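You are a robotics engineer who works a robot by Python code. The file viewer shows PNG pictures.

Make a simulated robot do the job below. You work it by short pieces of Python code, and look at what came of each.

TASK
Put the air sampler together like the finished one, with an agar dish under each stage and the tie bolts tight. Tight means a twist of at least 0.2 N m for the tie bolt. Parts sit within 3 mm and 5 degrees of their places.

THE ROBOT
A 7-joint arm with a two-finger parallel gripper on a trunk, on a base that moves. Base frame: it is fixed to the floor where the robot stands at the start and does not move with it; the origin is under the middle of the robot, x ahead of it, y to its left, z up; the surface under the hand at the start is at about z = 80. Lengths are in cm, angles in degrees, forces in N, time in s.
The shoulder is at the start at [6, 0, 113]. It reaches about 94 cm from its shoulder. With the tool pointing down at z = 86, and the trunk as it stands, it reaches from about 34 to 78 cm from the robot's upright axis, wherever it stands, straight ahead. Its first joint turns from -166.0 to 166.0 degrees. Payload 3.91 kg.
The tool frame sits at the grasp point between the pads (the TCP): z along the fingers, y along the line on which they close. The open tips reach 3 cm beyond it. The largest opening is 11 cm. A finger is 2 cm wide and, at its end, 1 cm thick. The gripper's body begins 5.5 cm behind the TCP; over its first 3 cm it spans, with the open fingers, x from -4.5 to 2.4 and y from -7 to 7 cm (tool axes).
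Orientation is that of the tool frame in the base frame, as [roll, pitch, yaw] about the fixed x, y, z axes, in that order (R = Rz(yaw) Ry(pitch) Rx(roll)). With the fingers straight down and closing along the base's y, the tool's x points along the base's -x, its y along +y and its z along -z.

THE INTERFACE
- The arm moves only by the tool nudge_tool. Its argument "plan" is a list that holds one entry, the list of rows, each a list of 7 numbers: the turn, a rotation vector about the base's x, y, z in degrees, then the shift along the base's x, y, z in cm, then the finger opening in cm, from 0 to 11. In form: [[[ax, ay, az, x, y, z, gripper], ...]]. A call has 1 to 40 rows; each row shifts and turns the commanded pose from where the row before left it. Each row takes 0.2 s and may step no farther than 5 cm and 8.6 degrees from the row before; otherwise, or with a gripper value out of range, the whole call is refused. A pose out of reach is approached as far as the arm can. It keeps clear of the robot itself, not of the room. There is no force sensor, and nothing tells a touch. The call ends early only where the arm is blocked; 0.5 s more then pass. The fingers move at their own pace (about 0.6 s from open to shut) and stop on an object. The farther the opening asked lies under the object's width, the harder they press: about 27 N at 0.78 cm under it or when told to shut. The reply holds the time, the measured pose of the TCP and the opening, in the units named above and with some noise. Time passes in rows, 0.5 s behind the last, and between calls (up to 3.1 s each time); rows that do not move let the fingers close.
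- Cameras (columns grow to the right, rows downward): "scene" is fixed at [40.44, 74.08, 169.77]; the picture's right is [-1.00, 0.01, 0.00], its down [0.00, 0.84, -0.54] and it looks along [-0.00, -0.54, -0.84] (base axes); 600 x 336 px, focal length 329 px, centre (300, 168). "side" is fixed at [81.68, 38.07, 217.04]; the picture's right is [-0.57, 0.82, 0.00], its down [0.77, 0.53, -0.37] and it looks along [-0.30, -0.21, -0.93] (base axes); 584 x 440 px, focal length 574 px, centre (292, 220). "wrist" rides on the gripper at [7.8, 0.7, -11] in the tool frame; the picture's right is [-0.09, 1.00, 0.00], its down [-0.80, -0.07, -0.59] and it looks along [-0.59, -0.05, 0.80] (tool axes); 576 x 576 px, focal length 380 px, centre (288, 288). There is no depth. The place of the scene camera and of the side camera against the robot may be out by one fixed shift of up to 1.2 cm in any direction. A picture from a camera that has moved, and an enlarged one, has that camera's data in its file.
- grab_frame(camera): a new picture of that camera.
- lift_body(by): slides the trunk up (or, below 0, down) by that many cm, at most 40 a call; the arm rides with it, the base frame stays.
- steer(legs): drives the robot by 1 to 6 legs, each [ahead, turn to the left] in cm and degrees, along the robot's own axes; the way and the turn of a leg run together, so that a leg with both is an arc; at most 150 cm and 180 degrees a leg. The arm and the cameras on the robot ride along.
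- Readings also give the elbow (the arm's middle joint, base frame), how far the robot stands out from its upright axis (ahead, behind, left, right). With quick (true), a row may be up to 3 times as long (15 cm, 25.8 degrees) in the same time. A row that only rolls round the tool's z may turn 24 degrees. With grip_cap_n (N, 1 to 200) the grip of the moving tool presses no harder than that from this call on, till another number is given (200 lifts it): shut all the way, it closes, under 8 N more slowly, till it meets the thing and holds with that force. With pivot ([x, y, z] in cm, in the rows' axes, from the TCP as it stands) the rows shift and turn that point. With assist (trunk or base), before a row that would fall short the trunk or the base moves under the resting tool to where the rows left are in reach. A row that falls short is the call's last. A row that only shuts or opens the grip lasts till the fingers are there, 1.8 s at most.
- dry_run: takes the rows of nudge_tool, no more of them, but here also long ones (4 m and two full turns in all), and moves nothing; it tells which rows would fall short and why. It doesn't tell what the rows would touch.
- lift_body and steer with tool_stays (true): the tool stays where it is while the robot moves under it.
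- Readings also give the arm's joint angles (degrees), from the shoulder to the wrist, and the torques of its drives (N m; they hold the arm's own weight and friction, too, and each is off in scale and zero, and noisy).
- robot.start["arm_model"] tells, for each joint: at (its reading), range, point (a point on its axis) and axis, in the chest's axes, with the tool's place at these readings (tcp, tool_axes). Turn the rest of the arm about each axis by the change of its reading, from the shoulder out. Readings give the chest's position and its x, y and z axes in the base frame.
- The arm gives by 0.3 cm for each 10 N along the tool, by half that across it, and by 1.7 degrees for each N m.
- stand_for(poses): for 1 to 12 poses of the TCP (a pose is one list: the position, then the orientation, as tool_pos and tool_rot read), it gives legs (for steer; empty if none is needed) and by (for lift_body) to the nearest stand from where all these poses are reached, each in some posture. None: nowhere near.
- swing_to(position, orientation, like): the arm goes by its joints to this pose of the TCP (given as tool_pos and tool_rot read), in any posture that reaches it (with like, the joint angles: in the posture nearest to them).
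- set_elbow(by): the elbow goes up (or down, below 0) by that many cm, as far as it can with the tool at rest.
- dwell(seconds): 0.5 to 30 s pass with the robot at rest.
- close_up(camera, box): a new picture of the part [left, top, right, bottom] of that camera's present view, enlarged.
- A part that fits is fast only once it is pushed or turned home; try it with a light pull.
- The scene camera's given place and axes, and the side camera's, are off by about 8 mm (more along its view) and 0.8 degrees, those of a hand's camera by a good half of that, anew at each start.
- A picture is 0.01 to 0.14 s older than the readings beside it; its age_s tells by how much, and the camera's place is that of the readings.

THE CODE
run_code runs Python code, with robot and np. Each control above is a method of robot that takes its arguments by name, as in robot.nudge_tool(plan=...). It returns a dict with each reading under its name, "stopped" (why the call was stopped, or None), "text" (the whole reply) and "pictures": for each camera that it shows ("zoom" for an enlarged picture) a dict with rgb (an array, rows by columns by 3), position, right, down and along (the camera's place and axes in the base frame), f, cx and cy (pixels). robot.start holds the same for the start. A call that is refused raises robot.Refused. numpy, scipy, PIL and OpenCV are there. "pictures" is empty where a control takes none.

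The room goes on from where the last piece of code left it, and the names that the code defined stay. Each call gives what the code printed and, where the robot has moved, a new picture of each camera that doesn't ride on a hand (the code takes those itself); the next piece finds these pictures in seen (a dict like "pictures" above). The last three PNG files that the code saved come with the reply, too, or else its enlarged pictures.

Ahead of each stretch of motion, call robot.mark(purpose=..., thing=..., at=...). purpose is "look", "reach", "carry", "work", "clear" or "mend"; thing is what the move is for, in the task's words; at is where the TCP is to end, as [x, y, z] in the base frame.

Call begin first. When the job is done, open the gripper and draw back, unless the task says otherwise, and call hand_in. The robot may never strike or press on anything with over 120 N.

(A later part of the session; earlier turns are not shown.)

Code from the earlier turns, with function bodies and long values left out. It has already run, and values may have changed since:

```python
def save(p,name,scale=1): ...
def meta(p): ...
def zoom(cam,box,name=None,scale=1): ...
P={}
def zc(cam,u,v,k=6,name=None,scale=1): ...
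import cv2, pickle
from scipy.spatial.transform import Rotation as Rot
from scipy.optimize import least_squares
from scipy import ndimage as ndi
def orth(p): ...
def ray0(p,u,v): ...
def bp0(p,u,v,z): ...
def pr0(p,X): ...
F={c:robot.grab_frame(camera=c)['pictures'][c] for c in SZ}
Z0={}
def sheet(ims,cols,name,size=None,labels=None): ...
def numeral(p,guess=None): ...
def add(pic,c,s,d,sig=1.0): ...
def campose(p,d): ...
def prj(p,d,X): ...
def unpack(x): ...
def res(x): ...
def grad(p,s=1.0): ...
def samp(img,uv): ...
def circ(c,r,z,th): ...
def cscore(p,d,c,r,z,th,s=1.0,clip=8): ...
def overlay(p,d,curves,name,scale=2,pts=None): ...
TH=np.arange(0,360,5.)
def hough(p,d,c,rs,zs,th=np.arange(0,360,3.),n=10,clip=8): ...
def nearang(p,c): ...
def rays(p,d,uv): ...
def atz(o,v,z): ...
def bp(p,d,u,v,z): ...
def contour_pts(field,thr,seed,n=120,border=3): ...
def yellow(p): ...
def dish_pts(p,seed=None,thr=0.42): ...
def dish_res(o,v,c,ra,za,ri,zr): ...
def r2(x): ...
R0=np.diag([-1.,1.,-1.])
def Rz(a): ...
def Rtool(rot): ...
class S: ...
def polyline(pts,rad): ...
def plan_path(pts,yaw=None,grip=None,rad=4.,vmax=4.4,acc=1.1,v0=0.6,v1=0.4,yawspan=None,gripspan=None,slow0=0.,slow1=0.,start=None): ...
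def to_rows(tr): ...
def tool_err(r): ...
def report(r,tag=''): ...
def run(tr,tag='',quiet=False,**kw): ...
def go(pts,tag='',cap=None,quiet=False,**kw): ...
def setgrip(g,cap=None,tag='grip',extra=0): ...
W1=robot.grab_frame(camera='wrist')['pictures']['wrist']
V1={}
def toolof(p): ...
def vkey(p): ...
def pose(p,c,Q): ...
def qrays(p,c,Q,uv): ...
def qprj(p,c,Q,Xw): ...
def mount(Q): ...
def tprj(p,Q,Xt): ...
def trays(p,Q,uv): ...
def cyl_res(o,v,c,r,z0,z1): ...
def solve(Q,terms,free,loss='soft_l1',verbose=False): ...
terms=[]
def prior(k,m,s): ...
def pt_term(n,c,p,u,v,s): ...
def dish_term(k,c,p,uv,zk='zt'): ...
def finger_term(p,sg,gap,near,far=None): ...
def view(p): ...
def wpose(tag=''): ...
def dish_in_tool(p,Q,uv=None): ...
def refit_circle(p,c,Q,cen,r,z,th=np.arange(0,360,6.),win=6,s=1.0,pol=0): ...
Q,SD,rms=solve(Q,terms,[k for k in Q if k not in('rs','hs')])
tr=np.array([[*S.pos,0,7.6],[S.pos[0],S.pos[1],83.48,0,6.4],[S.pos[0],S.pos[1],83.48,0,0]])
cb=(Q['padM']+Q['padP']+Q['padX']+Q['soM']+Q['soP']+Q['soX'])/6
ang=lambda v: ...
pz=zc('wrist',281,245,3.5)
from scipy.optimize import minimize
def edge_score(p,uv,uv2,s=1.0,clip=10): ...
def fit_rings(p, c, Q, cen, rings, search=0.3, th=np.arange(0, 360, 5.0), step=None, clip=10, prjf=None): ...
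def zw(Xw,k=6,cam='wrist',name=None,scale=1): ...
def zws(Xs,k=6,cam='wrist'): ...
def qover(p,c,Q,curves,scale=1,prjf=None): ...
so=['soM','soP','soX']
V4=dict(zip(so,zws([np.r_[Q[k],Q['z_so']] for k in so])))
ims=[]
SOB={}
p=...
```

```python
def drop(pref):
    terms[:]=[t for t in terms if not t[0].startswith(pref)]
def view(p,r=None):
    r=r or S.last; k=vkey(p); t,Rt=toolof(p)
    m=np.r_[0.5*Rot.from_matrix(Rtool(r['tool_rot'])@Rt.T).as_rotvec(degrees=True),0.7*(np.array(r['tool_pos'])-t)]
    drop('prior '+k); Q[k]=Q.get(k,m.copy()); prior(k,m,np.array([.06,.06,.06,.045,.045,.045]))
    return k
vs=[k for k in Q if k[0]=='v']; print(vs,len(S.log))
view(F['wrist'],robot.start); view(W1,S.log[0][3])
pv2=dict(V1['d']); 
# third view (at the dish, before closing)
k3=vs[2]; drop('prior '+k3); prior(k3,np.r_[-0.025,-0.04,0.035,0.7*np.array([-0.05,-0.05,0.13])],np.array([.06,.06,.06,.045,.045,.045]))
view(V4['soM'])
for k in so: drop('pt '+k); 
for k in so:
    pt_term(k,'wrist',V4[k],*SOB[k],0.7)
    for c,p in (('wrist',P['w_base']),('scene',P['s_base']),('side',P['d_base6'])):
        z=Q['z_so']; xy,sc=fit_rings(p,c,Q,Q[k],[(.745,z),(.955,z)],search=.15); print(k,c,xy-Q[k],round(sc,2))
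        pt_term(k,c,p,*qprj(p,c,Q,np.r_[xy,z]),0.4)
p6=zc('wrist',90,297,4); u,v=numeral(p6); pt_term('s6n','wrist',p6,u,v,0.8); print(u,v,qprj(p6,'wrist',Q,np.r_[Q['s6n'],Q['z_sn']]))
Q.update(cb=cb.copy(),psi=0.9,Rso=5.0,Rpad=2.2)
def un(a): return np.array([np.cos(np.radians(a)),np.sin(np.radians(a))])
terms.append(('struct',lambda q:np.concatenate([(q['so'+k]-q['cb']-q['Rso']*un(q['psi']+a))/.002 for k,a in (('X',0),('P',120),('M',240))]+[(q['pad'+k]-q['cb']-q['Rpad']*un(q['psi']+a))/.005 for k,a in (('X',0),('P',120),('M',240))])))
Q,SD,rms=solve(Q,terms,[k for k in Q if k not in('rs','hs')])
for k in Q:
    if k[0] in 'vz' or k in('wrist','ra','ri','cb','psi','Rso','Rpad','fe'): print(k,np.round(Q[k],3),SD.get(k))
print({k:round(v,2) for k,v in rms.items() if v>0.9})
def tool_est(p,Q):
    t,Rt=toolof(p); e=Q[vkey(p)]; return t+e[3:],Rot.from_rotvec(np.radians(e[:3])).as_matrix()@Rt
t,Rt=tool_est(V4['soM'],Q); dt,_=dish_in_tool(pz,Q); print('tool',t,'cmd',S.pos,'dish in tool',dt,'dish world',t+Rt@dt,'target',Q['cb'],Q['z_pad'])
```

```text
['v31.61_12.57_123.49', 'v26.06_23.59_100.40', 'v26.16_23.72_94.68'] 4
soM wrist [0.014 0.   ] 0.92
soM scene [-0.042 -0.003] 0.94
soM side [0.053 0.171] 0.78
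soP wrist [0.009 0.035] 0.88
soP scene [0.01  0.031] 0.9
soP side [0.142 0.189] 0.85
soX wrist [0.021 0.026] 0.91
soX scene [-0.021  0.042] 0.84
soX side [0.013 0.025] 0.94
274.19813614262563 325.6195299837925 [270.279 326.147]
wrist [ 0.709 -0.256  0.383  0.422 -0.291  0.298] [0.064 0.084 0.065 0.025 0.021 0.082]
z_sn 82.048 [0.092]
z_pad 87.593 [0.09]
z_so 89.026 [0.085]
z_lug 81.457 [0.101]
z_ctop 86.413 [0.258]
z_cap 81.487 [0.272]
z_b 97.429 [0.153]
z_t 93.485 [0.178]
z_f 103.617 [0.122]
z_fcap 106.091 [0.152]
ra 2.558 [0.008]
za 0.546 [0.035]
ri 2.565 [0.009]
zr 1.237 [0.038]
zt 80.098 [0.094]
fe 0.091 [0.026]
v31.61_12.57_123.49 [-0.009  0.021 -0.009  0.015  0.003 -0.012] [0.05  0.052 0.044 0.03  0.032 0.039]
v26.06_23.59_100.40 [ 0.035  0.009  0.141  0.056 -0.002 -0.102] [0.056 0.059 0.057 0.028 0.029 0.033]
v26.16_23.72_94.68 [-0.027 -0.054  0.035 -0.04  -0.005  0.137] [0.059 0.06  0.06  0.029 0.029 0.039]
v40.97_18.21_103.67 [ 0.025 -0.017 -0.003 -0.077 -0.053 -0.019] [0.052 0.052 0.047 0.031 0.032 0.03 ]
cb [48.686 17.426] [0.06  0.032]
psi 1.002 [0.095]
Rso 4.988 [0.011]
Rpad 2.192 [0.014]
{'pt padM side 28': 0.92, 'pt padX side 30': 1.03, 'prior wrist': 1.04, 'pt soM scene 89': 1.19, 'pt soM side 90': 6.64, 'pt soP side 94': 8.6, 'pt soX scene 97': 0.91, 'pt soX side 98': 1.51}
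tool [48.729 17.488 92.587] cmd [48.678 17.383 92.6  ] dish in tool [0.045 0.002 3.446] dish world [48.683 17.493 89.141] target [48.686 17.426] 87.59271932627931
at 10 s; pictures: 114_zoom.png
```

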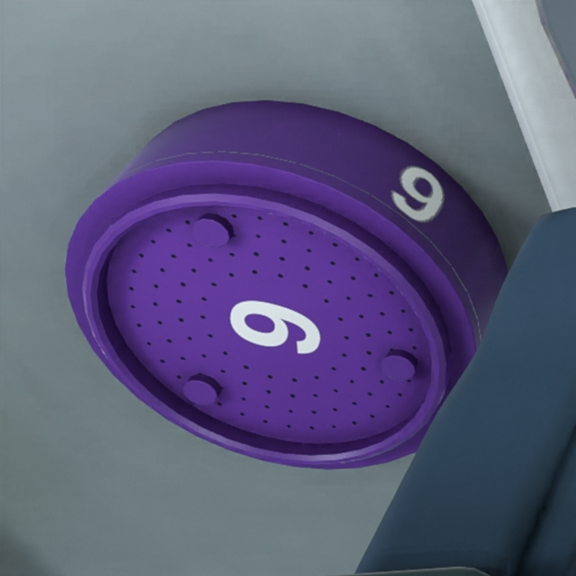

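```python
terms[:]=[t for t in terms if not (t[0].startswith('pt soM side') or t[0].startswith('pt soP side'))]
pt_term('soM','side',P['d_base6'],473/2,175/2,1.0)
Q,SD,rms=solve(Q,terms,[k for k in Q if k not in('rs','hs')])
print(Q['cb'],Q['psi'],Q['Rso'],Q['z_so'],Q['z_pad'],Q['zt'],Q['wrist'])
def base_fix(keys=('soM','soP','soX'),show=None,r=None):
    # tool pose from the sockets as the hand camera sees them
    r=r or S.last; pics=zws([np.r_[Q[k],Q['z_so']] for k in keys]); k0=vkey(pics[0])
    q=dict(Q); t,Rt=toolof(pics[0]); m=np.r_[0.5*Rot.from_matrix(Rtool(r['tool_rot'])@Rt.T).as_rotvec(degrees=True),0.7*(np.array(r['tool_pos'])-t)]; q[k0]=m.copy()
    tt=[('prior',lambda q:(q[k0]-m)/np.array([.06,.06,.06,.06,.06,.06]))]; ims=[]; scs=[]
    for k,p in zip(keys,pics):
        z=Q['z_so']; xy,sc=fit_rings(p,'wrist',q,Q[k],[(.745,z),(.955,z)],search=.22); uv=qprj(p,'wrist',q,np.r_[xy,z]); scs.append(round(sc,2))
        tt.append((k,lambda q,p=p,k=k,uv=uv:(qprj(p,'wrist',q,np.r_[q[k],q['z_so']])-uv)/0.7))
        ims.append(qover(p,'wrist',q,[circ(xy,.745,z,TH),circ(xy,.955,z,TH)]))
    q,sd,rm=solve(q,tt,[k0]); Q[k0]=q[k0]; t,Rt=tool_est(pics[0],q)
    print('  fix: tool',t.round(3),'err',(t-S.pos).round(3),'rot',Rot.from_matrix(Rt@(Rz(S.yaw)@R0).T).as_rotvec(degrees=True).round(2),'scores',scs,'rms',[round(v,1) for v in rm.values()])
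    return t,Rt,ims
t,Rt=tool_est(V4['soM'],Q); dt,_=dish_in_tool(pz,Q); e=np.r_[Q['cb'],Q['z_pad']]-(t+Rt@dt); print(e)
r=go([S.pos+[e[0]+.01,e[1]*.6,e[2]+0.0]],vmax=.6,acc=.2,v0=.4,v1=.15)
t,Rt,ims=base_fix(('soM','soP')); pz=zc('wrist',281,245,3); dt,_=dish_in_tool(pz,Q); print(dt,'dish world',t+Rt@dt,'target',Q['cb'],Q['z_pad'])
sheet(ims+[pz['rgb'],zc('scene',275,158,6)['rgb']],2,'a.png')
```

```text
[48.683 17.422] 1.036219296574095 4.987881811348014 89.03045684922289 87.58928230196297 80.09605638179046 [ 0.722 -0.242  0.383  0.418 -0.288  0.298]
[ 0.001 -0.067 -1.557]
 t=10.9 cmd [48.69 17.34 91.04] yaw 0.0 | err [0.02 0.1  0.21] [0.1 0.  0.1] gap 5.36 stop None 
   q [-15.9, 38.0, 7.5, 114.1, -9.6, 28.3, 30.3] tq [-0.48, -17.1, 0.05, -3.66, -0.16, 0.13, 0.05]
  fix: tool [48.788 17.34  91.182] err [ 0.1   -0.003  0.139] rot [ 0.1  -0.05  0.09] scores [np.float64(0.73), np.float64(0.91)] rms [0.8, 0.2, 0.2]
[0.049 0.002 3.435] dish world [48.742 17.348 87.747] target [48.683 17.422] 87.58928230196297
at 11 s; pictures: scene, side, a.png
```

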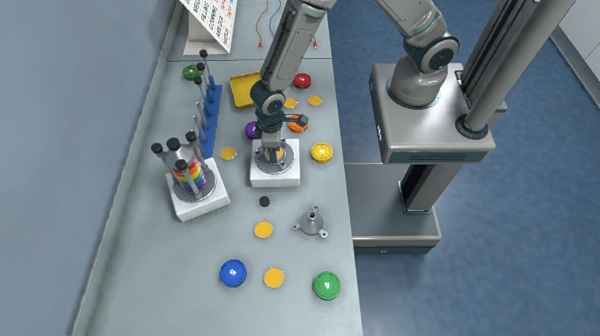

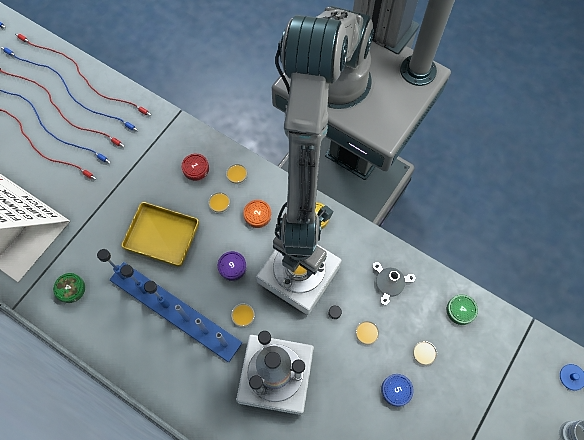

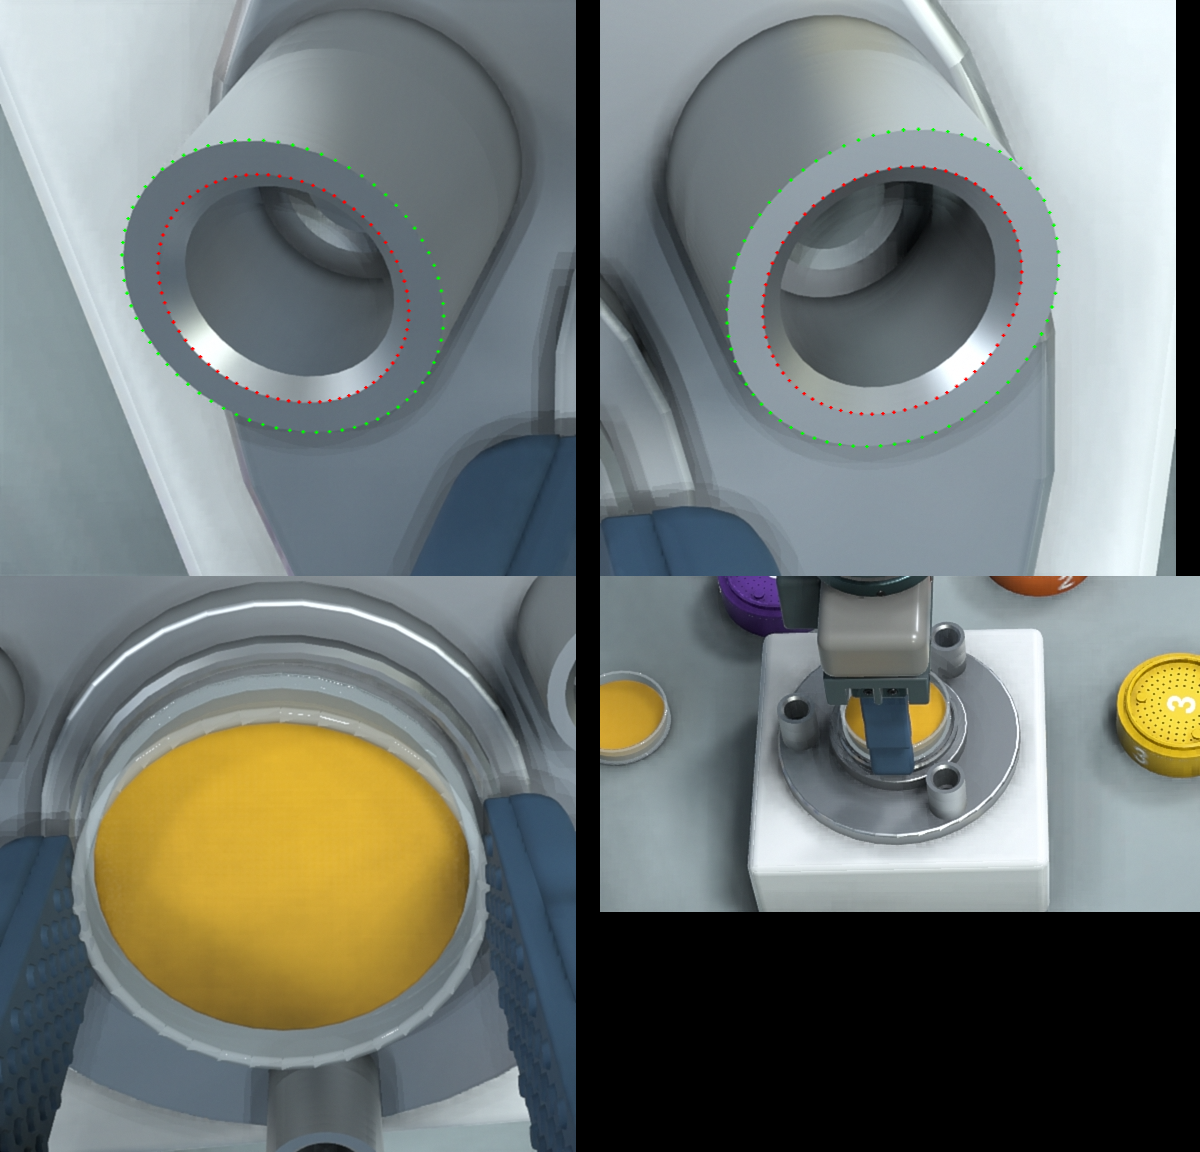

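```python
r=go([S.pos+[-0.06,0.08,0.0]],vmax=.6,acc=.2,v0=.4,v1=.15)
t,Rt,ims=base_fix(('soM','soP')); pz=zc('wrist',281,245,3); dt,_=dish_in_tool(pz,Q); print(dt,'dish world',t+Rt@dt,'target',Q['cb'],Q['z_pad'])
sheet([pz['rgb'],zc('wrist',281,190,6)['rgb']],2,'a.png')
```

```text
t=11.4 cmd [48.63 17.42 91.04] yaw 0.0 | err [-0.05  0.05 -0.06] [0.1 0.1 0.1] gap 5.36 stop None 
   q [-16.1, 38.0, 7.5, 114.2, -9.6, 28.3, 30.5] tq [-1.25, -19.23, 0.79, -4.02, -0.03, 0.0, 0.06]
  fix: tool [48.653 17.42  91.115] err [ 0.024 -0.004  0.072] rot [0.05 0.05 0.09] scores [np.float64(0.55), np.float64(0.59)] rms [0.8, 0.2, 0.1]
[0.049 0.001 3.435] dish world [48.601 17.424 87.68 ] target [48.683 17.422] 87.58928230196297
at 11 s; pictures: scene, side, a.png
```

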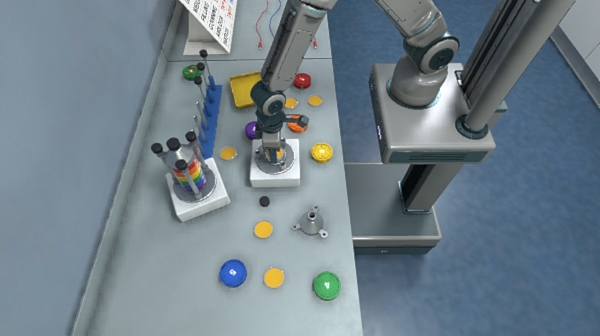

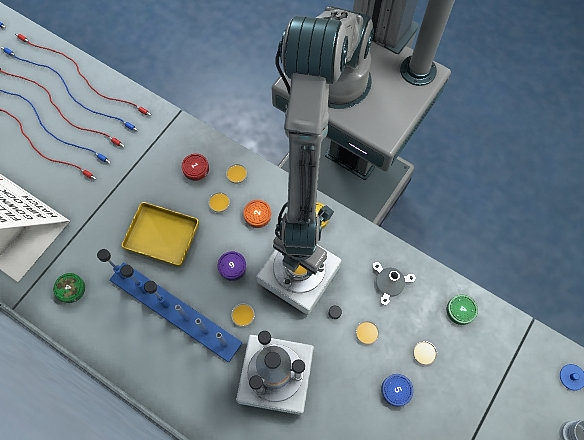

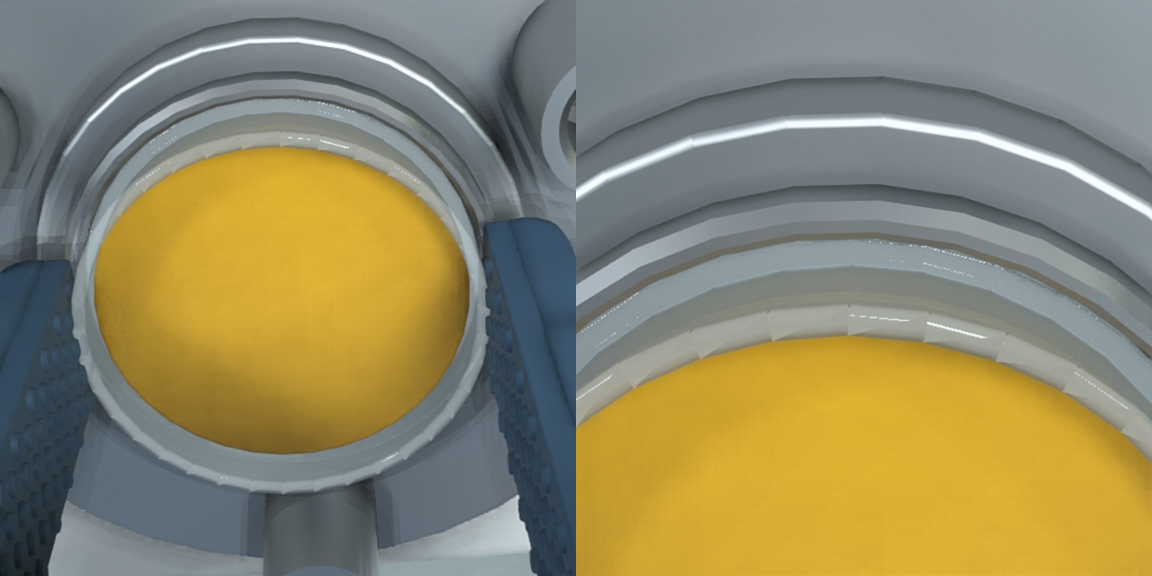

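```python
def view_prior(p,r):
    t,Rt=toolof(p); return np.r_[0.5*Rot.from_matrix(Rtool(r['tool_rot'])@Rt.T).as_rotvec(degrees=True),0.7*(np.array(r['tool_pos'])-t)]
def base_fix(keys=('soM','soP','soX'),r=None,quiet=False):
    r=r or S.last; pics=zws([np.r_[Q[k],Q['z_so']] for k in keys]); k0=vkey(pics[0])
    q=dict(Q); m=view_prior(pics[0],r); q[k0]=m.copy()
    for it in range(3):
        tt=[('prior',lambda q:(q[k0]-m)/np.array([.06,.06,.06,.08,.08,.08]))]; ims=[]; scs=[]
        for k,p in zip(keys,pics):
            z=Q['z_so']; xy,sc=fit_rings(p,'wrist',q,Q[k],[(.748,z),(.955,z)],search=.24 if it==0 else .06); uv=qprj(p,'wrist',q,np.r_[xy,z]); scs.append(round(float(sc),2))
            tt.append((k,lambda q,p=p,k=k,uv=uv:(qprj(p,'wrist',q,np.r_[q[k],q['z_so']])-uv)/0.7))
        q,sd,rm=solve(q,tt,[k0])
    ims=[qover(p,'wrist',q,[circ(Q[k],.748,z,TH),circ(Q[k],.955,z,TH)]) for k,p in zip(keys,pics)]
    Q[k0]=q[k0]; t,Rt=tool_est(pics[0],q)
    if not quiet: print('  fix: tool',t.round(3),'err',(t-S.pos).round(3),'rot',Rot.from_matrix(Rt@(Rz(S.yaw)@R0).T).as_rotvec(degrees=True).round(2),'scores',scs,'rms',[round(v,1) for v in rm.values()])
    return t,Rt,ims
print(toolof(pz)[0])
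t,Rt,ims=base_fix(('soM','soP')); print('dish world',t+Rt@dt,'target',Q['cb'],Q['z_pad'])
sheet(ims,2,'a.png')
def qhough(p,c,Q,cen,rs,zs,th=np.arange(0,360,3.),n=8,clip=8):
    Sx=np.array([[edge_score(p,qprj(p,c,Q,circ(cen,r,z,th)),qprj(p,c,Q,circ(cen,r,z,th+.5)),1.0,clip) for r in rs] for z in zs])
    mx=(Sx==ndi.maximum_filter(Sx,5)); idx=sorted(np.argwhere(mx),key=lambda i:-Sx[i[0],i[1]])[:n]
    return [(round(float(rs[j]),3),round(float(zs[i]),3),round(float(Sx[i,j]),2)) for i,j in idx]
print(qhough(P['w_base'],'wrist',Q,Q['cb'],np.arange(2.7,3.6,.015),np.arange(87.2,87.9,.02)))
print(qhough(P['w_6'],'wrist',Q,Q['s6n'],np.arange(2.7,3.6,.015),np.arange(81.9,82.6,.02),clip=4))
```

```text
[48.601 17.447 91.14 ]
  fix: tool [48.664 17.418 91.107] err [ 0.036 -0.005  0.064] rot [0.06 0.05 0.05] scores [0.62, 0.76] rms [0.6, 0.1, 0.1]
dish world [48.613 17.423 87.672] target [48.683 17.422] 87.58928230196297
[(2.85, 87.72, 0.98), (3.465, 87.34, 0.97), (2.88, 87.82, 0.92), (3.015, 87.32, 0.92), (2.94, 87.2, 0.91), (2.895, 87.28, 0.91), (2.955, 87.46, 0.91), (2.79, 87.54, 0.91)]
[(2.82, 82.36, 0.99), (3.48, 82.08, 0.99), (3.045, 82.4, 0.95), (2.88, 82.48, 0.94), (3.03, 82.3, 0.93), (2.775, 82.16, 0.92), (2.94, 82.16, 0.91), (2.85, 81.98, 0.9)]
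at 11 s; pictures: a.png
```

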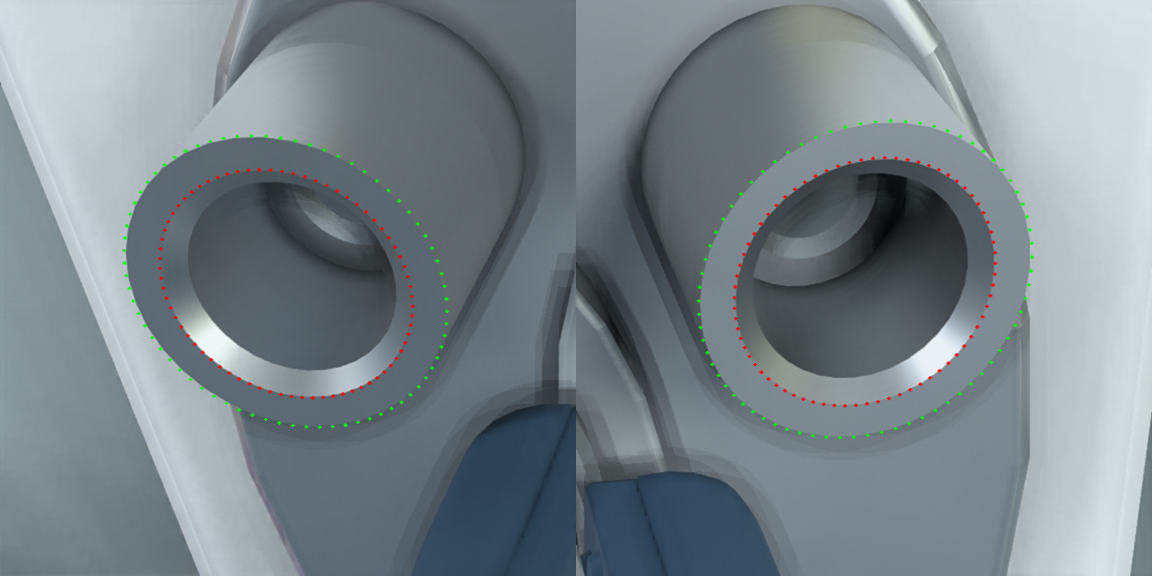

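```python
RSO=[(.748,0),(.947,0)]
def base_fix(keys=('soM','soP','soX'),r=None,quiet=False):
    r=r or S.last; pics=zws([np.r_[Q[k],Q['z_so']] for k in keys]); k0=vkey(pics[0])
    q=dict(Q); m=view_prior(pics[0],r); q[k0]=m.copy()
    for it in range(3):
        tt=[('prior',lambda q:(q[k0]-m)/np.array([.06,.06,.06,.08,.08,.08]))]; ims=[]; scs=[]
        for k,p in zip(keys,pics):
            z=Q['z_so']; xy,sc=fit_rings(p,'wrist',q,Q[k],[(.746,z),(.947,z)],search=.24 if it==0 else .06); uv=qprj(p,'wrist',q,np.r_[xy,z]); scs.append(round(float(sc),2))
            tt.append((k,lambda q,p=p,k=k,uv=uv:(qprj(p,'wrist',q,np.r_[q[k],q['z_so']])-uv)/0.7))
        q,sd,rm=solve(q,tt,[k0])
    ims=[qover(p,'wrist',q,[circ(Q[k],.746,z,TH),circ(Q[k],.947,z,TH)]) for k,p in zip(keys,pics)]
    Q[k0]=q[k0]; t,Rt=tool_est(pics[0],q)
    if not quiet: print('  fix: tool',t.round(3),'err',(t-S.pos).round(3),'rot',Rot.from_matrix(Rt@(Rz(S.yaw)@R0).T).as_rotvec(degrees=True).round(2),'scores',scs,'rms',[round(v,1) for v in rm.values()])
    return t,Rt,ims
robot.mark(purpose='clear',thing='agar dish',at=[float(S.pos[0]),float(S.pos[1]),95.0])
r=setgrip(6.6)
t,Rt,ims=base_fix(('soM','soP')); pz=zc('wrist',281,245,3); dt,rs_=dish_in_tool(pz,Q); print(dt,rs_,'dish world',t+Rt@dt,'target',Q['cb'],Q['z_pad'])
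def colmask(p,seed):
    a=p['rgb'].astype(np.float32); f=ndi.gaussian_filter((a.max(2)-a.min(2))/(a.max(2)+15),0.6); return f
def pad_angle(prjf,p,cen,z,clip=4):
    th=np.arange(0,360,15.)
    def sc(a):
        return np.mean([edge_score(p,prjf(circ(cen+2.19*un(a+b),.28,z,th)),prjf(circ(cen+2.19*un(a+b),.28,z,th+.5)),1.2,clip) for b in (0,120,240)])
    A=np.arange(-60,60,1.); s=np.array([sc(a) for a in A]); a=A[s.argmax()]; A=a+np.arange(-1.5,1.5,.2); s2=np.array([sc(a) for a in A])
    return A[s2.argmax()],s2.max(),np.median(s)
ST={}; ims=[pz['rgb']]
for k in ['s6','s5','s4','s3','s2','s1']:
    p=Z0[k,'side']; z=Q['z_sn']
    xy,sc=fit_rings(p,'side',Q,Q[k+'n'],[(2.82,z+.31),(3.48,z+.02)],search=.3)
    a=pad_angle(lambda Xw:qprj(p,'side',Q,Xw),p,xy,z+.2); print(k,xy,xy-Q[k+'n'],round(sc,2),np.round(a,2)); ST[k]=(xy,a[0])
    ims.append(qover(p,'side',Q,[circ(xy,3.48,z,TH)]+[circ(xy+2.19*un(a[0]+b),.28,z+.2,TH[::6]) for b in (0,120,240)])[100:340,170:410])
sheet(ims,4,'a.png',300)
```

```text
grip t=12.1 cmd [48.63 17.42 91.04] yaw 0.0 | err [-0.06  0.07 -0.09] [0.1 0.1 0.1] gap 6.58 stop None 
   q [-16.2, 38.0, 7.5, 114.2, -9.6, 28.3, 30.5] tq [-1.03, -18.67, 0.59, -4.96, -0.07, -0.08, 0.05]
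  fix: tool [48.659 17.44  91.086] err [0.03  0.017 0.043] rot [0.06 0.05 0.05] scores [0.71, 0.84] rms [0.7, 0.1, 0.1]
[ 0.037 -0.011  3.426] 0.0029707532413314475 dish world [48.619 17.433 87.661] target [48.683 17.422] 87.58928230196297
s6 [56.347  2.78 ] [0.017 0.018] 0.87 [-56.7    0.83   0.5 ]
s5 [58.851 51.166] [ 0.045 -0.005] 0.93 [22.7   1.    0.58]
s4 [34.149 54.562] [-0.08  -0.007] 0.95 [-8.1   1.    0.56]
s3 [33.94  12.498] [0.115 0.107] 0.93 [-9.5   0.89  0.77]
s2 [41.681 -0.075] [0.1   0.022] 0.91 [-42.1    0.83   0.77]
s1 [ 39.951 -21.369] [-0.104  0.054] 0.9 [31.3   0.96  0.74]
at 12 s; pictures: scene, side, a.png
```

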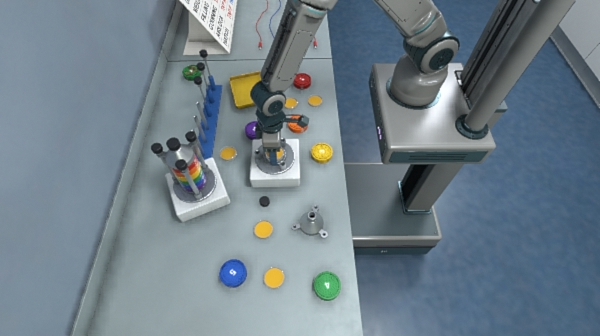

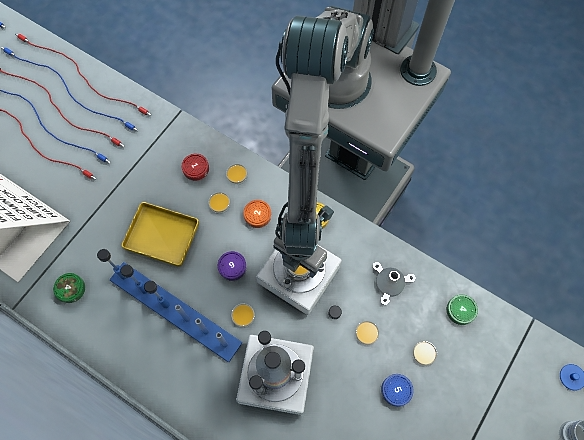

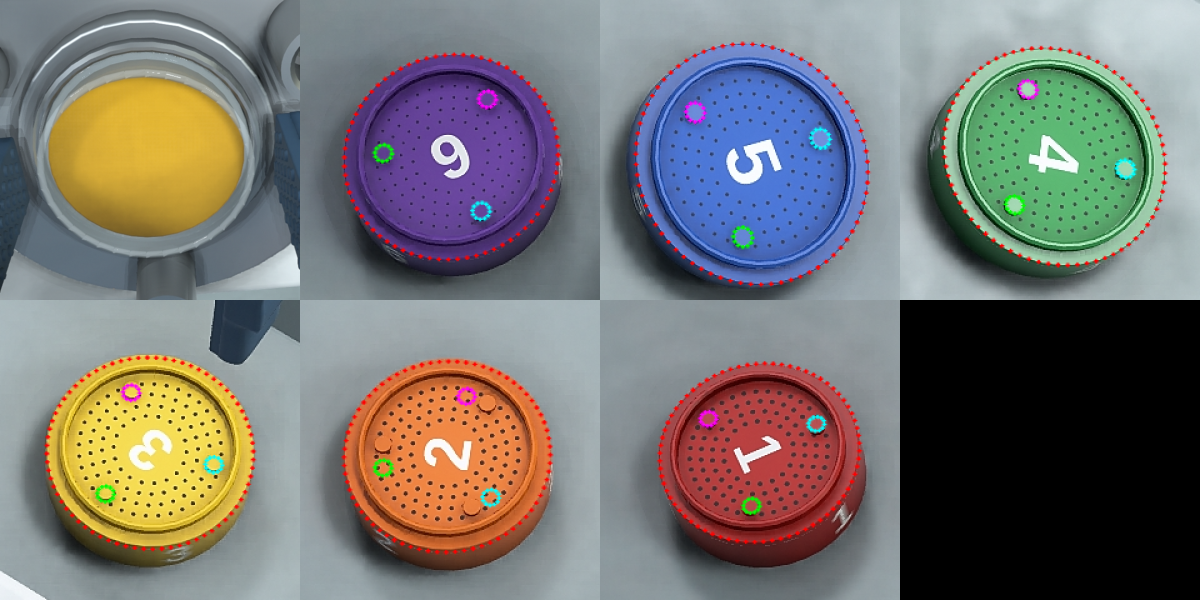

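```python
ZT=80.10
def reach_grip(xy,yaw,zg,open_,zsafe,cap,thing,up_first=2.5,rad=(4,5),via=None,vmax=4.4):
    robot.mark(purpose='reach',thing=thing,at=[float(xy[0]),float(xy[1]),float(zg)])
    pts=[[S.pos[0],S.pos[1],zsafe]]+(via or [])+[[xy[0],xy[1],zsafe if not via else via[-1][2]],[xy[0],xy[1],zg]]
    rads=[rad[0]]+[6]*len(via or [])+[rad[1]]
    _,s,sk=polyline([S.pos]+pts,rads)
    sp=(up_first,sk[-1]-5.0)
    tr=plan_path(pts,yaw=yaw,grip=open_,rad=rads,yawspan=sp,gripspan=sp,v0=.8,v1=.25,acc=.9,vmax=vmax)
    return tr
def close_on(tr,cap,tag='grip'):
    tr=np.r_[tr,[tr[-1]],[[*tr[-1,:4],0]]]
    return run(tr,tag,grip_cap_n=cap)
xy=ST['s6'][0]
tr=reach_grip(xy,-57.7,ZT+3.6,9.0,96.5,20,'stage 6'); print(len(tr)); print(tr.round(1))
```

```text
14
[[ 48.6  17.4  91.    0.    6.6]
 [ 48.6  17.4  92.2   0.    6.6]
 [ 48.8  17.1  94.2  -1.    6.6]
 [ 49.8  15.1  96.   -6.5   6.9]
 [ 51.2  12.5  96.5 -14.2   7.2]
 [ 52.5  10.1  96.5 -22.    7.5]
 [ 53.7   7.9  96.5 -29.8   7.8]
 [ 54.8   5.7  96.2 -37.6   8.2]
 [ 55.8   3.8  94.5 -45.3   8.5]
 [ 56.3   2.9  91.5 -53.1   8.8]
 [ 56.3   2.8  88.3 -57.7   9. ]
 [ 56.3   2.8  85.9 -57.7   9. ]
 [ 56.3   2.8  84.4 -57.7   9. ]
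 [ 56.3   2.8  83.7 -57.7   9. ]]
at 12 s; pictures: none, as the robot has not moved
```

```python
r=close_on(tr,20)
pz=zc('wrist',281,262,2.6,'a.png',2); print(toolof(pz)[0])
```

```text
grip t=16.0 cmd [56.35  2.78 83.7 ] yaw -57.7 | err [0.06 0.21 0.12] [-0.05  0.08 -0.2 ] gap 6.92 stop None 
   q [-6.1, 50.8, -3.7, 103.3, 6.4, 26.2, 55.9] tq [-1.04, -22.06, -0.29, -4.14, 0.03, -0.06, 0.04]
[56.501  2.878 83.696]
at 16 s; pictures: scene, side, a.png
```

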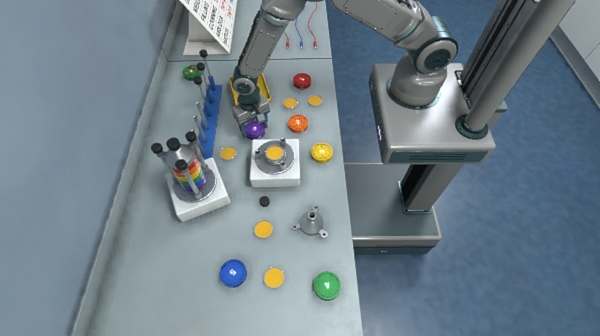

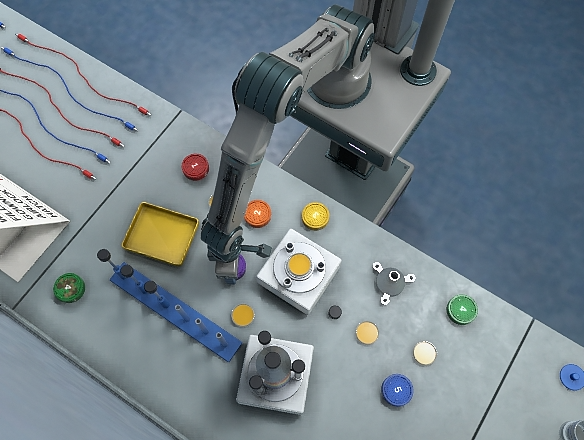

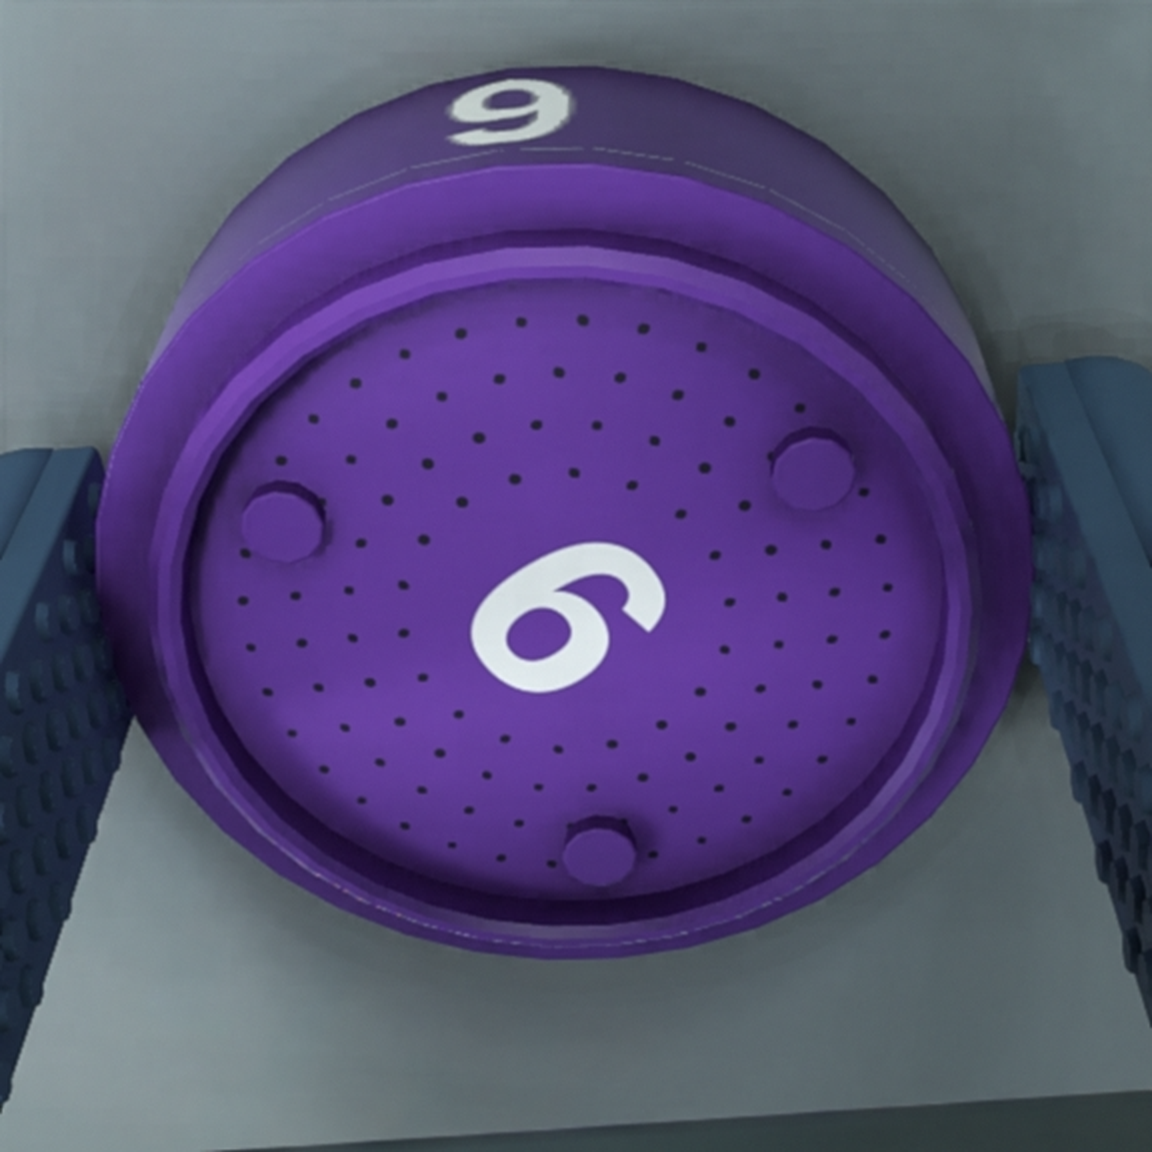

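```python
def dots(p,raysf,cen,z,rmax=2.55):
    a=p['rgb'].astype(np.float32).max(2); H,W=a.shape
    o,v=raysf(np.array([[W/2,H/2],[W/2+1,H/2]])); px=np.linalg.norm(np.diff(atz(o,v,z),axis=0))
    k=int(0.3/px)|1; bg=cv2.morphologyEx(a,cv2.MORPH_CLOSE,cv2.getStructuringElement(cv2.MORPH_ELLIPSE,(k,k)))
    d=(bg-a)/(bg+5); d=ndi.gaussian_filter(d,.7); lab,n=ndi.label(d>0.27); out=[]
    for i,s in enumerate(ndi.find_objects(lab)):
        m=lab[s]==i+1; h,w=m.shape
        if m.sum()<5 or max(h,w)*px>.26 or m.sum()<0.55*h*w or max(h,w)>2*min(h,w): continue
        cy,cx=ndi.center_of_mass(m*d[s]); out.append([s[1].start+cx+.5,s[0].start+cy+.5])
    out=np.array(out); o,v=raysf(out); rho=np.linalg.norm(atz(o,v,z)-cen[:2],axis=1)
    return out[(rho<rmax)&(rho>1.0)]
rf=lambda uv:trays(pz,Q,uv)
uv=dots(pz,rf,np.array([0,0.]),1.65); o,v=rf(uv); xy=atz(o,v,1.65)
def ringfit(xy,c,R):
    for _ in range(3):
        rho=np.linalg.norm(xy-c,axis=1); lab=np.abs(rho[:,None]-np.array(R)).argmin(1)
        s=least_squares(lambda x:np.linalg.norm(xy-x[:2],axis=1)-x[2:][lab],np.r_[c,R],loss='soft_l1',f_scale=.005); c=s.x[:2]; R=s.x[2:]
    return c,R,lab,np.abs(s.fun).mean()
print(np.sort(np.linalg.norm(xy-xy.mean(0),axis=1)).round(2))
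c,R,lab,e=ringfit(xy,xy.mean(0),[1.2,1.6,2.0,2.4]); print(c,R,e,np.bincount(lab))
for i in range(4): print(np.sort(np.degrees(np.arctan2(*(xy[lab==i]-c).T[::-1]))).round(1))
tp=lambda Xt:tprj(pz,Q,Xt)
print(pad_angle(tp,pz,c,1.45))
def ghough(p,prjf,cen,rs,zs,th=np.arange(0,360,3.),n=8,clip=8):
    Sx=np.array([[edge_score(p,prjf(circ(cen,r,z,th)),prjf(circ(cen,r,z,th+.5)),1.0,clip) for r in rs] for z in zs])
    mx=(Sx==ndi.maximum_filter(Sx,5)); idx=sorted(np.argwhere(mx),key=lambda i:-Sx[i[0],i[1]])[:n]
    return [(round(float(rs[j]),3),round(float(zs[i]),3),round(float(Sx[i,j]),2)) for i,j in idx]
print(ghough(pz,tp,c,np.arange(2.7,3.6,.015),np.arange(1.1,1.9,.02),clip=4))
print(ghough(pz,tp,c,np.arange(3.44,3.53,.02),np.arange(3.2,4.0,.02),th=np.arange(-60,60,2.),clip=14,n=2))
```

```text
[1.19 1.2  1.2  1.2  1.2  1.21 1.21 1.21 1.22 1.22 1.22 1.23 1.23 1.24 1.24 1.24 1.24 1.25 1.58 1.58 1.58 1.59 1.59 1.59 1.59 1.59 1.6  1.6  1.6  1.6  1.61
 1.61 1.61 1.62 1.62 1.62 1.63 1.63 1.63 1.63 1.63 1.63 1.97 1.97 1.97 1.97 1.98 1.98 1.98 1.98 1.99 1.99 1.99 1.99 2.   2.   2.01 2.01 2.01 2.01 2.01 2.01
 2.02 2.02 2.02 2.02 2.36 2.36 2.36 2.36 2.36 2.36 2.36 2.36 2.36 2.37 2.37 2.37 2.37 2.38 2.38 2.38 2.38 2.39 2.39 2.39 2.39 2.4  2.4  2.4  2.4  2.4  2.4
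 2.41 2.41 2.41 2.41 2.41]
[-0.083  0.013] [1.22  1.607 1.995 2.384] 0.0017671250459356735 [18 24 24 32]
[-170.9 -151.1 -131.1 -111.   -91.   -71.1  -51.1  -31.   -11.     9.    28.9   48.8   69.    88.9  109.   129.   149.   169.1]
[-166.1 -151.1 -136.2 -121.  -105.8  -90.9  -75.9  -60.9  -46.1  -31.   -15.9   -1.1   13.9   28.9   43.8   58.9   74.1   89.   103.9  118.9  134.   149.
  164.1  179. ]
[-162.9 -151.  -139.  -127.  -115.  -103.1  -91.   -79.   -42.9  -31.   -19.1   -6.9    4.8   16.9   29.    40.9   77.    88.9  101.   113.   124.9  137.
  148.9  160.9]
[-171.1 -161.1 -151.1 -141.  -131.  -121.  -111.  -101.   -91.   -80.9  -71.   -51.   -41.   -31.   -21.1  -11.    -1.     9.    18.9   28.8   38.9   49.
   68.9   78.9   89.1   99.   109.   119.   129.1  139.1  149.   159. ]
(np.float64(58.9), np.float64(0.8701343425210905), np.float64(0.3392760353784553))
[(3.45, 1.68, 0.97), (2.805, 1.4, 0.96), (3.015, 1.34, 0.95), (2.85, 1.26, 0.88), (2.88, 1.16, 0.87), (2.775, 1.66, 0.87), (2.73, 1.6, 0.87), (2.94, 1.24, 0.86)]
[(3.46, 3.6, 0.87), (3.44, 3.68, 0.86)]
at 16 s; pictures: none, as the robot has not moved
```

```python
def edge_pts(p,prjf,cen,r,z,th=np.arange(0,360,2.),win=5,s=1.0,minq=1.5):
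    gx,gy=grad(p,s); uv=prjf(circ(cen,r,z,th)); t=prjf(circ(cen,r+.01,z,th))-uv
    tt=prjf(circ(cen,r,z,th+.5))-uv; tt/=np.linalg.norm(tt,axis=1)[:,None]; n=np.c_[tt[:,1],-tt[:,0]]; n*=np.sign((n*t).sum(1))[:,None]
    ts=np.arange(-win,win+.01,.2); pts=uv[:,None]+n[:,None]*ts[None,:,None]
    g=np.linalg.norm(samp(gx,pts)*n[:,None,0:1]+samp(gy,pts)*n[:,None,1:2],axis=-1)
    i=g.argmax(1); ok=(i>0)&(i<len(ts)-1)&(g.max(1)>minq)
    return pts[np.arange(len(th)),i][ok],th[ok]
ep,th_=edge_pts(pz,tp,c,3.45,1.68); o,v=rf(ep); rho=np.linalg.norm(atz(o,v,1.65)-c,axis=1)
for a in range(0,360,30): m=(th_>=a)&(th_<a+30); print(a,m.sum(),np.median(rho[m]).round(3) if m.any() else '',end=' | ')
print()
NR=[18,24,30,36]; RR=np.array([1.22,1.607,1.995,2.384])/2.384
def dot_model(xy,c):
    d=xy-c; rho=np.linalg.norm(d,axis=1); a=np.degrees(np.arctan2(d[:,1],d[:,0]))
    lab=np.abs(rho[:,None]-RR*2.4).argmin(1); N=np.array(NR)[lab]
    ph=np.arange(0,60,.1); sc=[np.cos(np.radians((a-f)*N)).sum() for f in ph]; f=ph[np.argmax(sc)]
    k=np.round((a-f)*N/360); al=k*360/N
    ok=(np.abs(rho-RR[lab]*2.4)<.08)&(np.abs((a-f-al))*rho*np.pi/180<.06)
    return f,RR[lab],al,ok
def centre_by_rings(xy,c0):
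    g=np.arange(-.3,.301,.02); best=None
    for s in (0.97,0.98,0.99,1,1.01,1.02,1.03):
        C=np.array([[a,b] for a in g for b in g])+c0[:2]; rho=np.linalg.norm(xy[None]-C[:,None],axis=2)
        e=np.minimum(np.abs(rho[...,None]-RR*2.4*s).min(-1),.08).mean(1); i=e.argmin()
        if best is None or e[i]<best[0]: best=(e[i],C[i],s)
    return best
def dots_term(k,c_,p):
    rf=lambda uv:qrays(p,c_,Q,uv); c0=Q.get(k+'c',ST[k][0]); uv=dots(p,rf,c0,Q['z_sn']); xy=atz(*rf(uv),Q['z_sn']); e,cc,s=centre_by_rings(xy,c0)
    f,rr,al,ok=dot_model(cc+(xy-cc)/s,cc)
    if k+'c' not in Q: Q[k+'c']=cc.copy(); Q[k+'a']=f
    al=al+60*np.round((f-Q[k+'a'])/60); rr,al,uv=rr[ok],al[ok],uv[ok]; n=ok.sum()
    print(k,c_,n,len(ok),round(e,3),cc,s,round(f,1))
    terms.append((f'dots {k} {c_} {len(terms)}',lambda q:((qprj(p,c_,q,np.c_[q[k+'c']+q['Rd']*rr[:,None]*un(al+q[k+'a']).T,np.full(n,q['z_sn'])])-uv)/(0.25*np.sqrt(n/4))).ravel()))
Q['Rd']=2.40
for k,c_,p in [('s6','wrist',P['w_6']),('s6','wrist',p6),('s3','wrist',V1['s3']),('s3','wrist',Z0['s3','wrist']),('s2','wrist',Z0['s2','wrist']),('s2','side',Z0['s2','side']),('s3','side',Z0['s3','side']),('s1','side',Z0['s1','side']),('s2','scene',Z0['s2','scene']),('s3','scene',Z0['s3','scene'])]:
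    try: dots_term(k,c_,p)
    except Exception as ex: print(k,c_,'fail',ex)
```

```text
0 15 3.461 | 30 15 3.46 | 60 15 3.457 | 90 15 3.44 | 120 15 3.447 | 150 15 3.442 | 180 14 3.436 | 210 15 3.437 | 240 15 3.445 | 270 14 3.457 | 300 15 3.463 | 330 15 3.46 | 
s6 wrist 76 76 0.005 [56.367  2.76 ] 1 33.4
s6 wrist 96 96 0.004 [56.367  2.76 ] 1 33.4
s3 wrist 99 99 0.007 [33.86  12.418] 1 20.1
s3 wrist 103 103 0.005 [33.86  12.438] 1 20.1
s2 wrist 99 99 0.004 [41.601 -0.135] 1 27.5
s2 side 99 99 0.007 [41.581 -0.135] 1 27.5
s3 side 99 99 0.008 [33.86  12.438] 1 20.1
s1 side 99 99 0.005 [ 39.991 -21.389] 1 0.3
s2 scene 1 1 0.0 [41.541 -0.235] 1.01 0.8
code30:24: RuntimeWarning: Mean of empty slice.
  e=np.minimum(np.abs(rho[...,None]-RR*2.4*s).min(-1),.08).mean(1); i=e.argmin()
numpy/_core/_methods.py:136: RuntimeWarning: invalid value encountered in divide
  ret = um.true_divide(
s3 scene 0 0 nan [33.56  12.118] 0.97 0.0
at 16 s; pictures: none, as the robot has not moved
```

```python
drop('dots s2 scene'); drop('dots s3 scene'); prior('Rso',5.0,0.002)
keep=[k for k in Q if k[0]=='v' and any(t[0]=='prior '+k for t in terms)]
FREE=lambda:[k for k in Q if k not in('rs','hs') and (k[0]!='v' or any(t[0]=='prior '+k for t in terms))]
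Q,SD,rms=solve(Q,terms,FREE())
for k in FREE():
    if k[0] in 'vz' or k in('wrist','ra','ri','cb','psi','Rso','Rpad','fe','Rd','s6c','s3c','s2c','s1c'): print(k,np.round(Q[k],3),SD.get(k))
print({k:round(v,2) for k,v in rms.items() if v>0.9})
def stage_fit(p,raysf,prjf,c0,z0,tilt=True):
    uv=dots(p,raysf,np.array(c0),z0); xy=atz(*raysf(uv),z0); e,cc,s=centre_by_rings(xy,np.array(c0))
    f,rr,al,ok=dot_model(cc+(xy-cc)/s,cc); rr,al,uv=rr[ok],al[ok],uv[ok]; n=ok.sum()
    def M(x):
        L=Q['Rd']*rr[:,None]*un(al+x[3]).T; return np.c_[x[:2]+L,x[2]+(L@np.radians(x[4:6]) if len(x)>4 else np.zeros(n))]
    s4=least_squares(lambda x:(prjf(M(x))-uv).ravel(),[*cc,z0,f],loss='soft_l1',f_scale=.4)
    s6=least_squares(lambda x:(prjf(M(x))-uv).ravel(),[*s4.x,0,0],loss='soft_l1',f_scale=.4)
    x=s4.x; up=-1 if x[2]<20 else 1; th=np.arange(0,360,15.)
    # pads: where the third ring has no holes
    r3=al[np.abs(rr-RR[2])<1e-6]+x[3]
    cand=[x[3]+30,x[3]+90]; cnt=[(np.abs((r3-a+60)%120-60)<9).sum() for a in cand]; pad=cand[int(np.argmin(cnt))]
    return dict(c=x[:3],pad=(pad+60)%120-60,n=int(n),rms=float(np.sqrt((s4.fun**2).mean())),slope=s6.x[4:6],c6=s6.x[:3],cnt=cnt)
def stage_in_tool(name=None):
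    p=zc('wrist',281,262,2.6,name); f=stage_fit(p,lambda uv:trays(p,Q,uv),lambda Xt:tprj(p,Q,Xt),[0,0],1.7)
    f['rel']=((180-f['pad'])+60)%120-60
    print('  in tool',f['c'],'pad dir at yaw0 %.1f'%f['rel'],'n',f['n'],'rms %.2f'%f['rms'],'slope',f['slope'].round(2),f['cnt']); return f,p
f,pz=stage_in_tool(); ZT=Q['zt']
```

```text
wrist [ 0.725 -0.237  0.384  0.416 -0.287  0.299] [0.055 0.074 0.065 0.022 0.019 0.082]
z_sn 82.011 [0.08]
z_pad 87.55 [0.082]
z_so 88.994 [0.077]
z_lug 81.404 [0.091]
z_ctop 86.391 [0.255]
z_cap 81.454 [0.268]
z_b 97.426 [0.153]
z_t 93.489 [0.174]
z_f 103.675 [0.118]
z_fcap 106.157 [0.148]
ra 2.562 [0.007]
za 0.534 [0.029]
ri 2.571 [0.008]
zr 1.229 [0.032]
zt 80.061 [0.083]
fe 0.091 [0.026]
v31.61_12.57_123.49 [-0.011  0.02  -0.03   0.019 -0.014  0.012] [0.044 0.047 0.041 0.03  0.03  0.032]
v26.06_23.59_100.40 [ 0.035  0.014  0.144  0.051  0.009 -0.117] [0.051 0.056 0.048 0.027 0.029 0.028]
v26.16_23.72_94.68 [-0.026 -0.052  0.035 -0.049  0.008  0.116] [0.059 0.06  0.06  0.029 0.03  0.032]
v40.97_18.21_103.67 [ 0.027 -0.022  0.016 -0.066 -0.059 -0.017] [0.047 0.049 0.043 0.029 0.033 0.028]
cb [48.715 17.417] [0.051 0.033]
psi 1.035 [0.094]
Rso 5.0 [0.002]
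Rpad 2.196 [0.013]
Rd 2.407 [0.003]
s6c [56.408  2.736] [0.061 0.045]
s3c [33.859 12.423] [0.05  0.031]
s2c [41.613 -0.166] [0.058 0.037]
s1c [ 40.008 -21.448] [0.08  0.057]
{'prior wrist': 1.04, 'pt soM scene 89': 1.03, 'pt soX scene 97': 0.91}
  in tool [-0.161  0.002  1.771] pad dir at yaw0 1.0 n 98 rms 0.14 slope [ 0.1  -0.08] [np.int64(0), np.int64(6)]
at 16 s; pictures: 141_zoom.png
```

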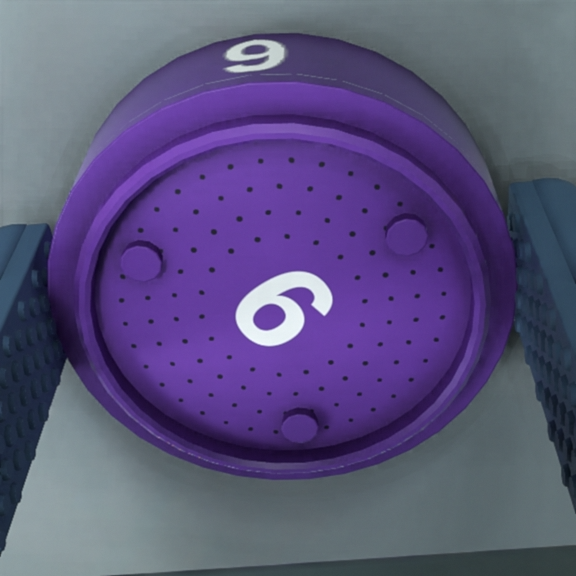

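```python
ZT=80.0; ZSEAT=87.32   # table; shoulder of the base seat
def tcp_for(target,intool,yaw): return np.array(target)-Rz(yaw)@R0@np.array(intool)
def carry_to(tcp,yaw,zsafe,thing,final_z,via=None,rad=(5,3),lift_first=2.0,vmax=3.8,slow1=0.0,v1=.2):
    robot.mark(purpose='carry',thing=thing,at=[float(tcp[0]),float(tcp[1]),float(final_z)])
    pts=[[S.pos[0],S.pos[1],zsafe]]+(via or [])+[[tcp[0],tcp[1],zsafe],list(tcp)]
    rads=[rad[0]]+[6]*len(via or [])+[rad[1]]
    _,s,sk=polyline([S.pos]+pts,rads)
    return plan_path(pts,yaw=yaw,rad=rads,yawspan=(lift_first,sk[-1]-2.0),v0=.6,v1=v1,acc=.7,vmax=vmax,slow1=slow1)
yaw=Q['psi']-f['rel']; goal=tcp_for([*Q['cb'],ZSEAT+2.02],f['c'],yaw); print(yaw,goal)
tr=carry_to(goal+[0,0,1.9],yaw,96.5,'stage 6',goal[2],slow1=.4); print(tr.round(1))
r=run(tr)
t,Rt,ims=base_fix(('soM','soP')); f,pz=stage_in_tool(); print('stage world',t+Rt@f['c'],'target',Q['cb'])
sheet(ims+[pz['rgb'],zc('scene',275,158,6)['rgb']],2,'a.png')
```

```text
0.004907950312073028 [48.555 17.415 91.111]
[[ 56.3   2.8  83.7 -57.7   0. ]
 [ 56.3   2.8  84.6 -57.7   0. ]
 [ 56.3   2.8  86.3 -57.    0. ]
 [ 56.3   2.8  88.6 -53.4   0. ]
 [ 56.3   2.8  91.6 -47.1   0. ]
 [ 55.9   3.7  94.5 -39.1   0. ]
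 [ 54.8   5.8  96.  -31.2   0. ]
 [ 53.5   8.2  96.5 -23.3   0. ]
 [ 52.1  10.8  96.5 -15.3   0. ]
 [ 50.6  13.6  96.5  -7.8   0. ]
 [ 49.4  15.8  96.3  -2.9   0. ]
 [ 48.7  17.1  95.1  -0.2   0. ]
 [ 48.6  17.4  93.9   0.    0. ]
 [ 48.6  17.4  93.4   0.    0. ]
 [ 48.6  17.4  93.2   0.    0. ]
 [ 48.6  17.4  93.    0.    0. ]]
 t=19.5 cmd [48.55 17.42 93.01] yaw 0.0 | err [-0.12 -0.07  0.11] [ 0.1 -0.  -0.2] gap 6.92 stop None 
   q [-14.3, 35.5, 9.8, 114.5, -10.8, 30.8, 31.8] tq [-0.36, -18.93, 1.15, -5.03, 0.01, 0.03, -0.02]
  fix: tool [48.534 17.412 93.047] err [-0.021 -0.004  0.035] rot [ 0.15  0.03 -0.2 ] scores [0.8, 0.87] rms [0.5, 0.1, 0.1]
  in tool [-0.16   0.001  1.77 ] pad dir at yaw0 1.0 n 98 rms 0.14 slope [ 0.11 -0.08] [np.int64(0), np.int64(6)]
stage world [48.693 17.417 91.276] target [48.715 17.417]
at 19 s; pictures: scene, side, a.png
```

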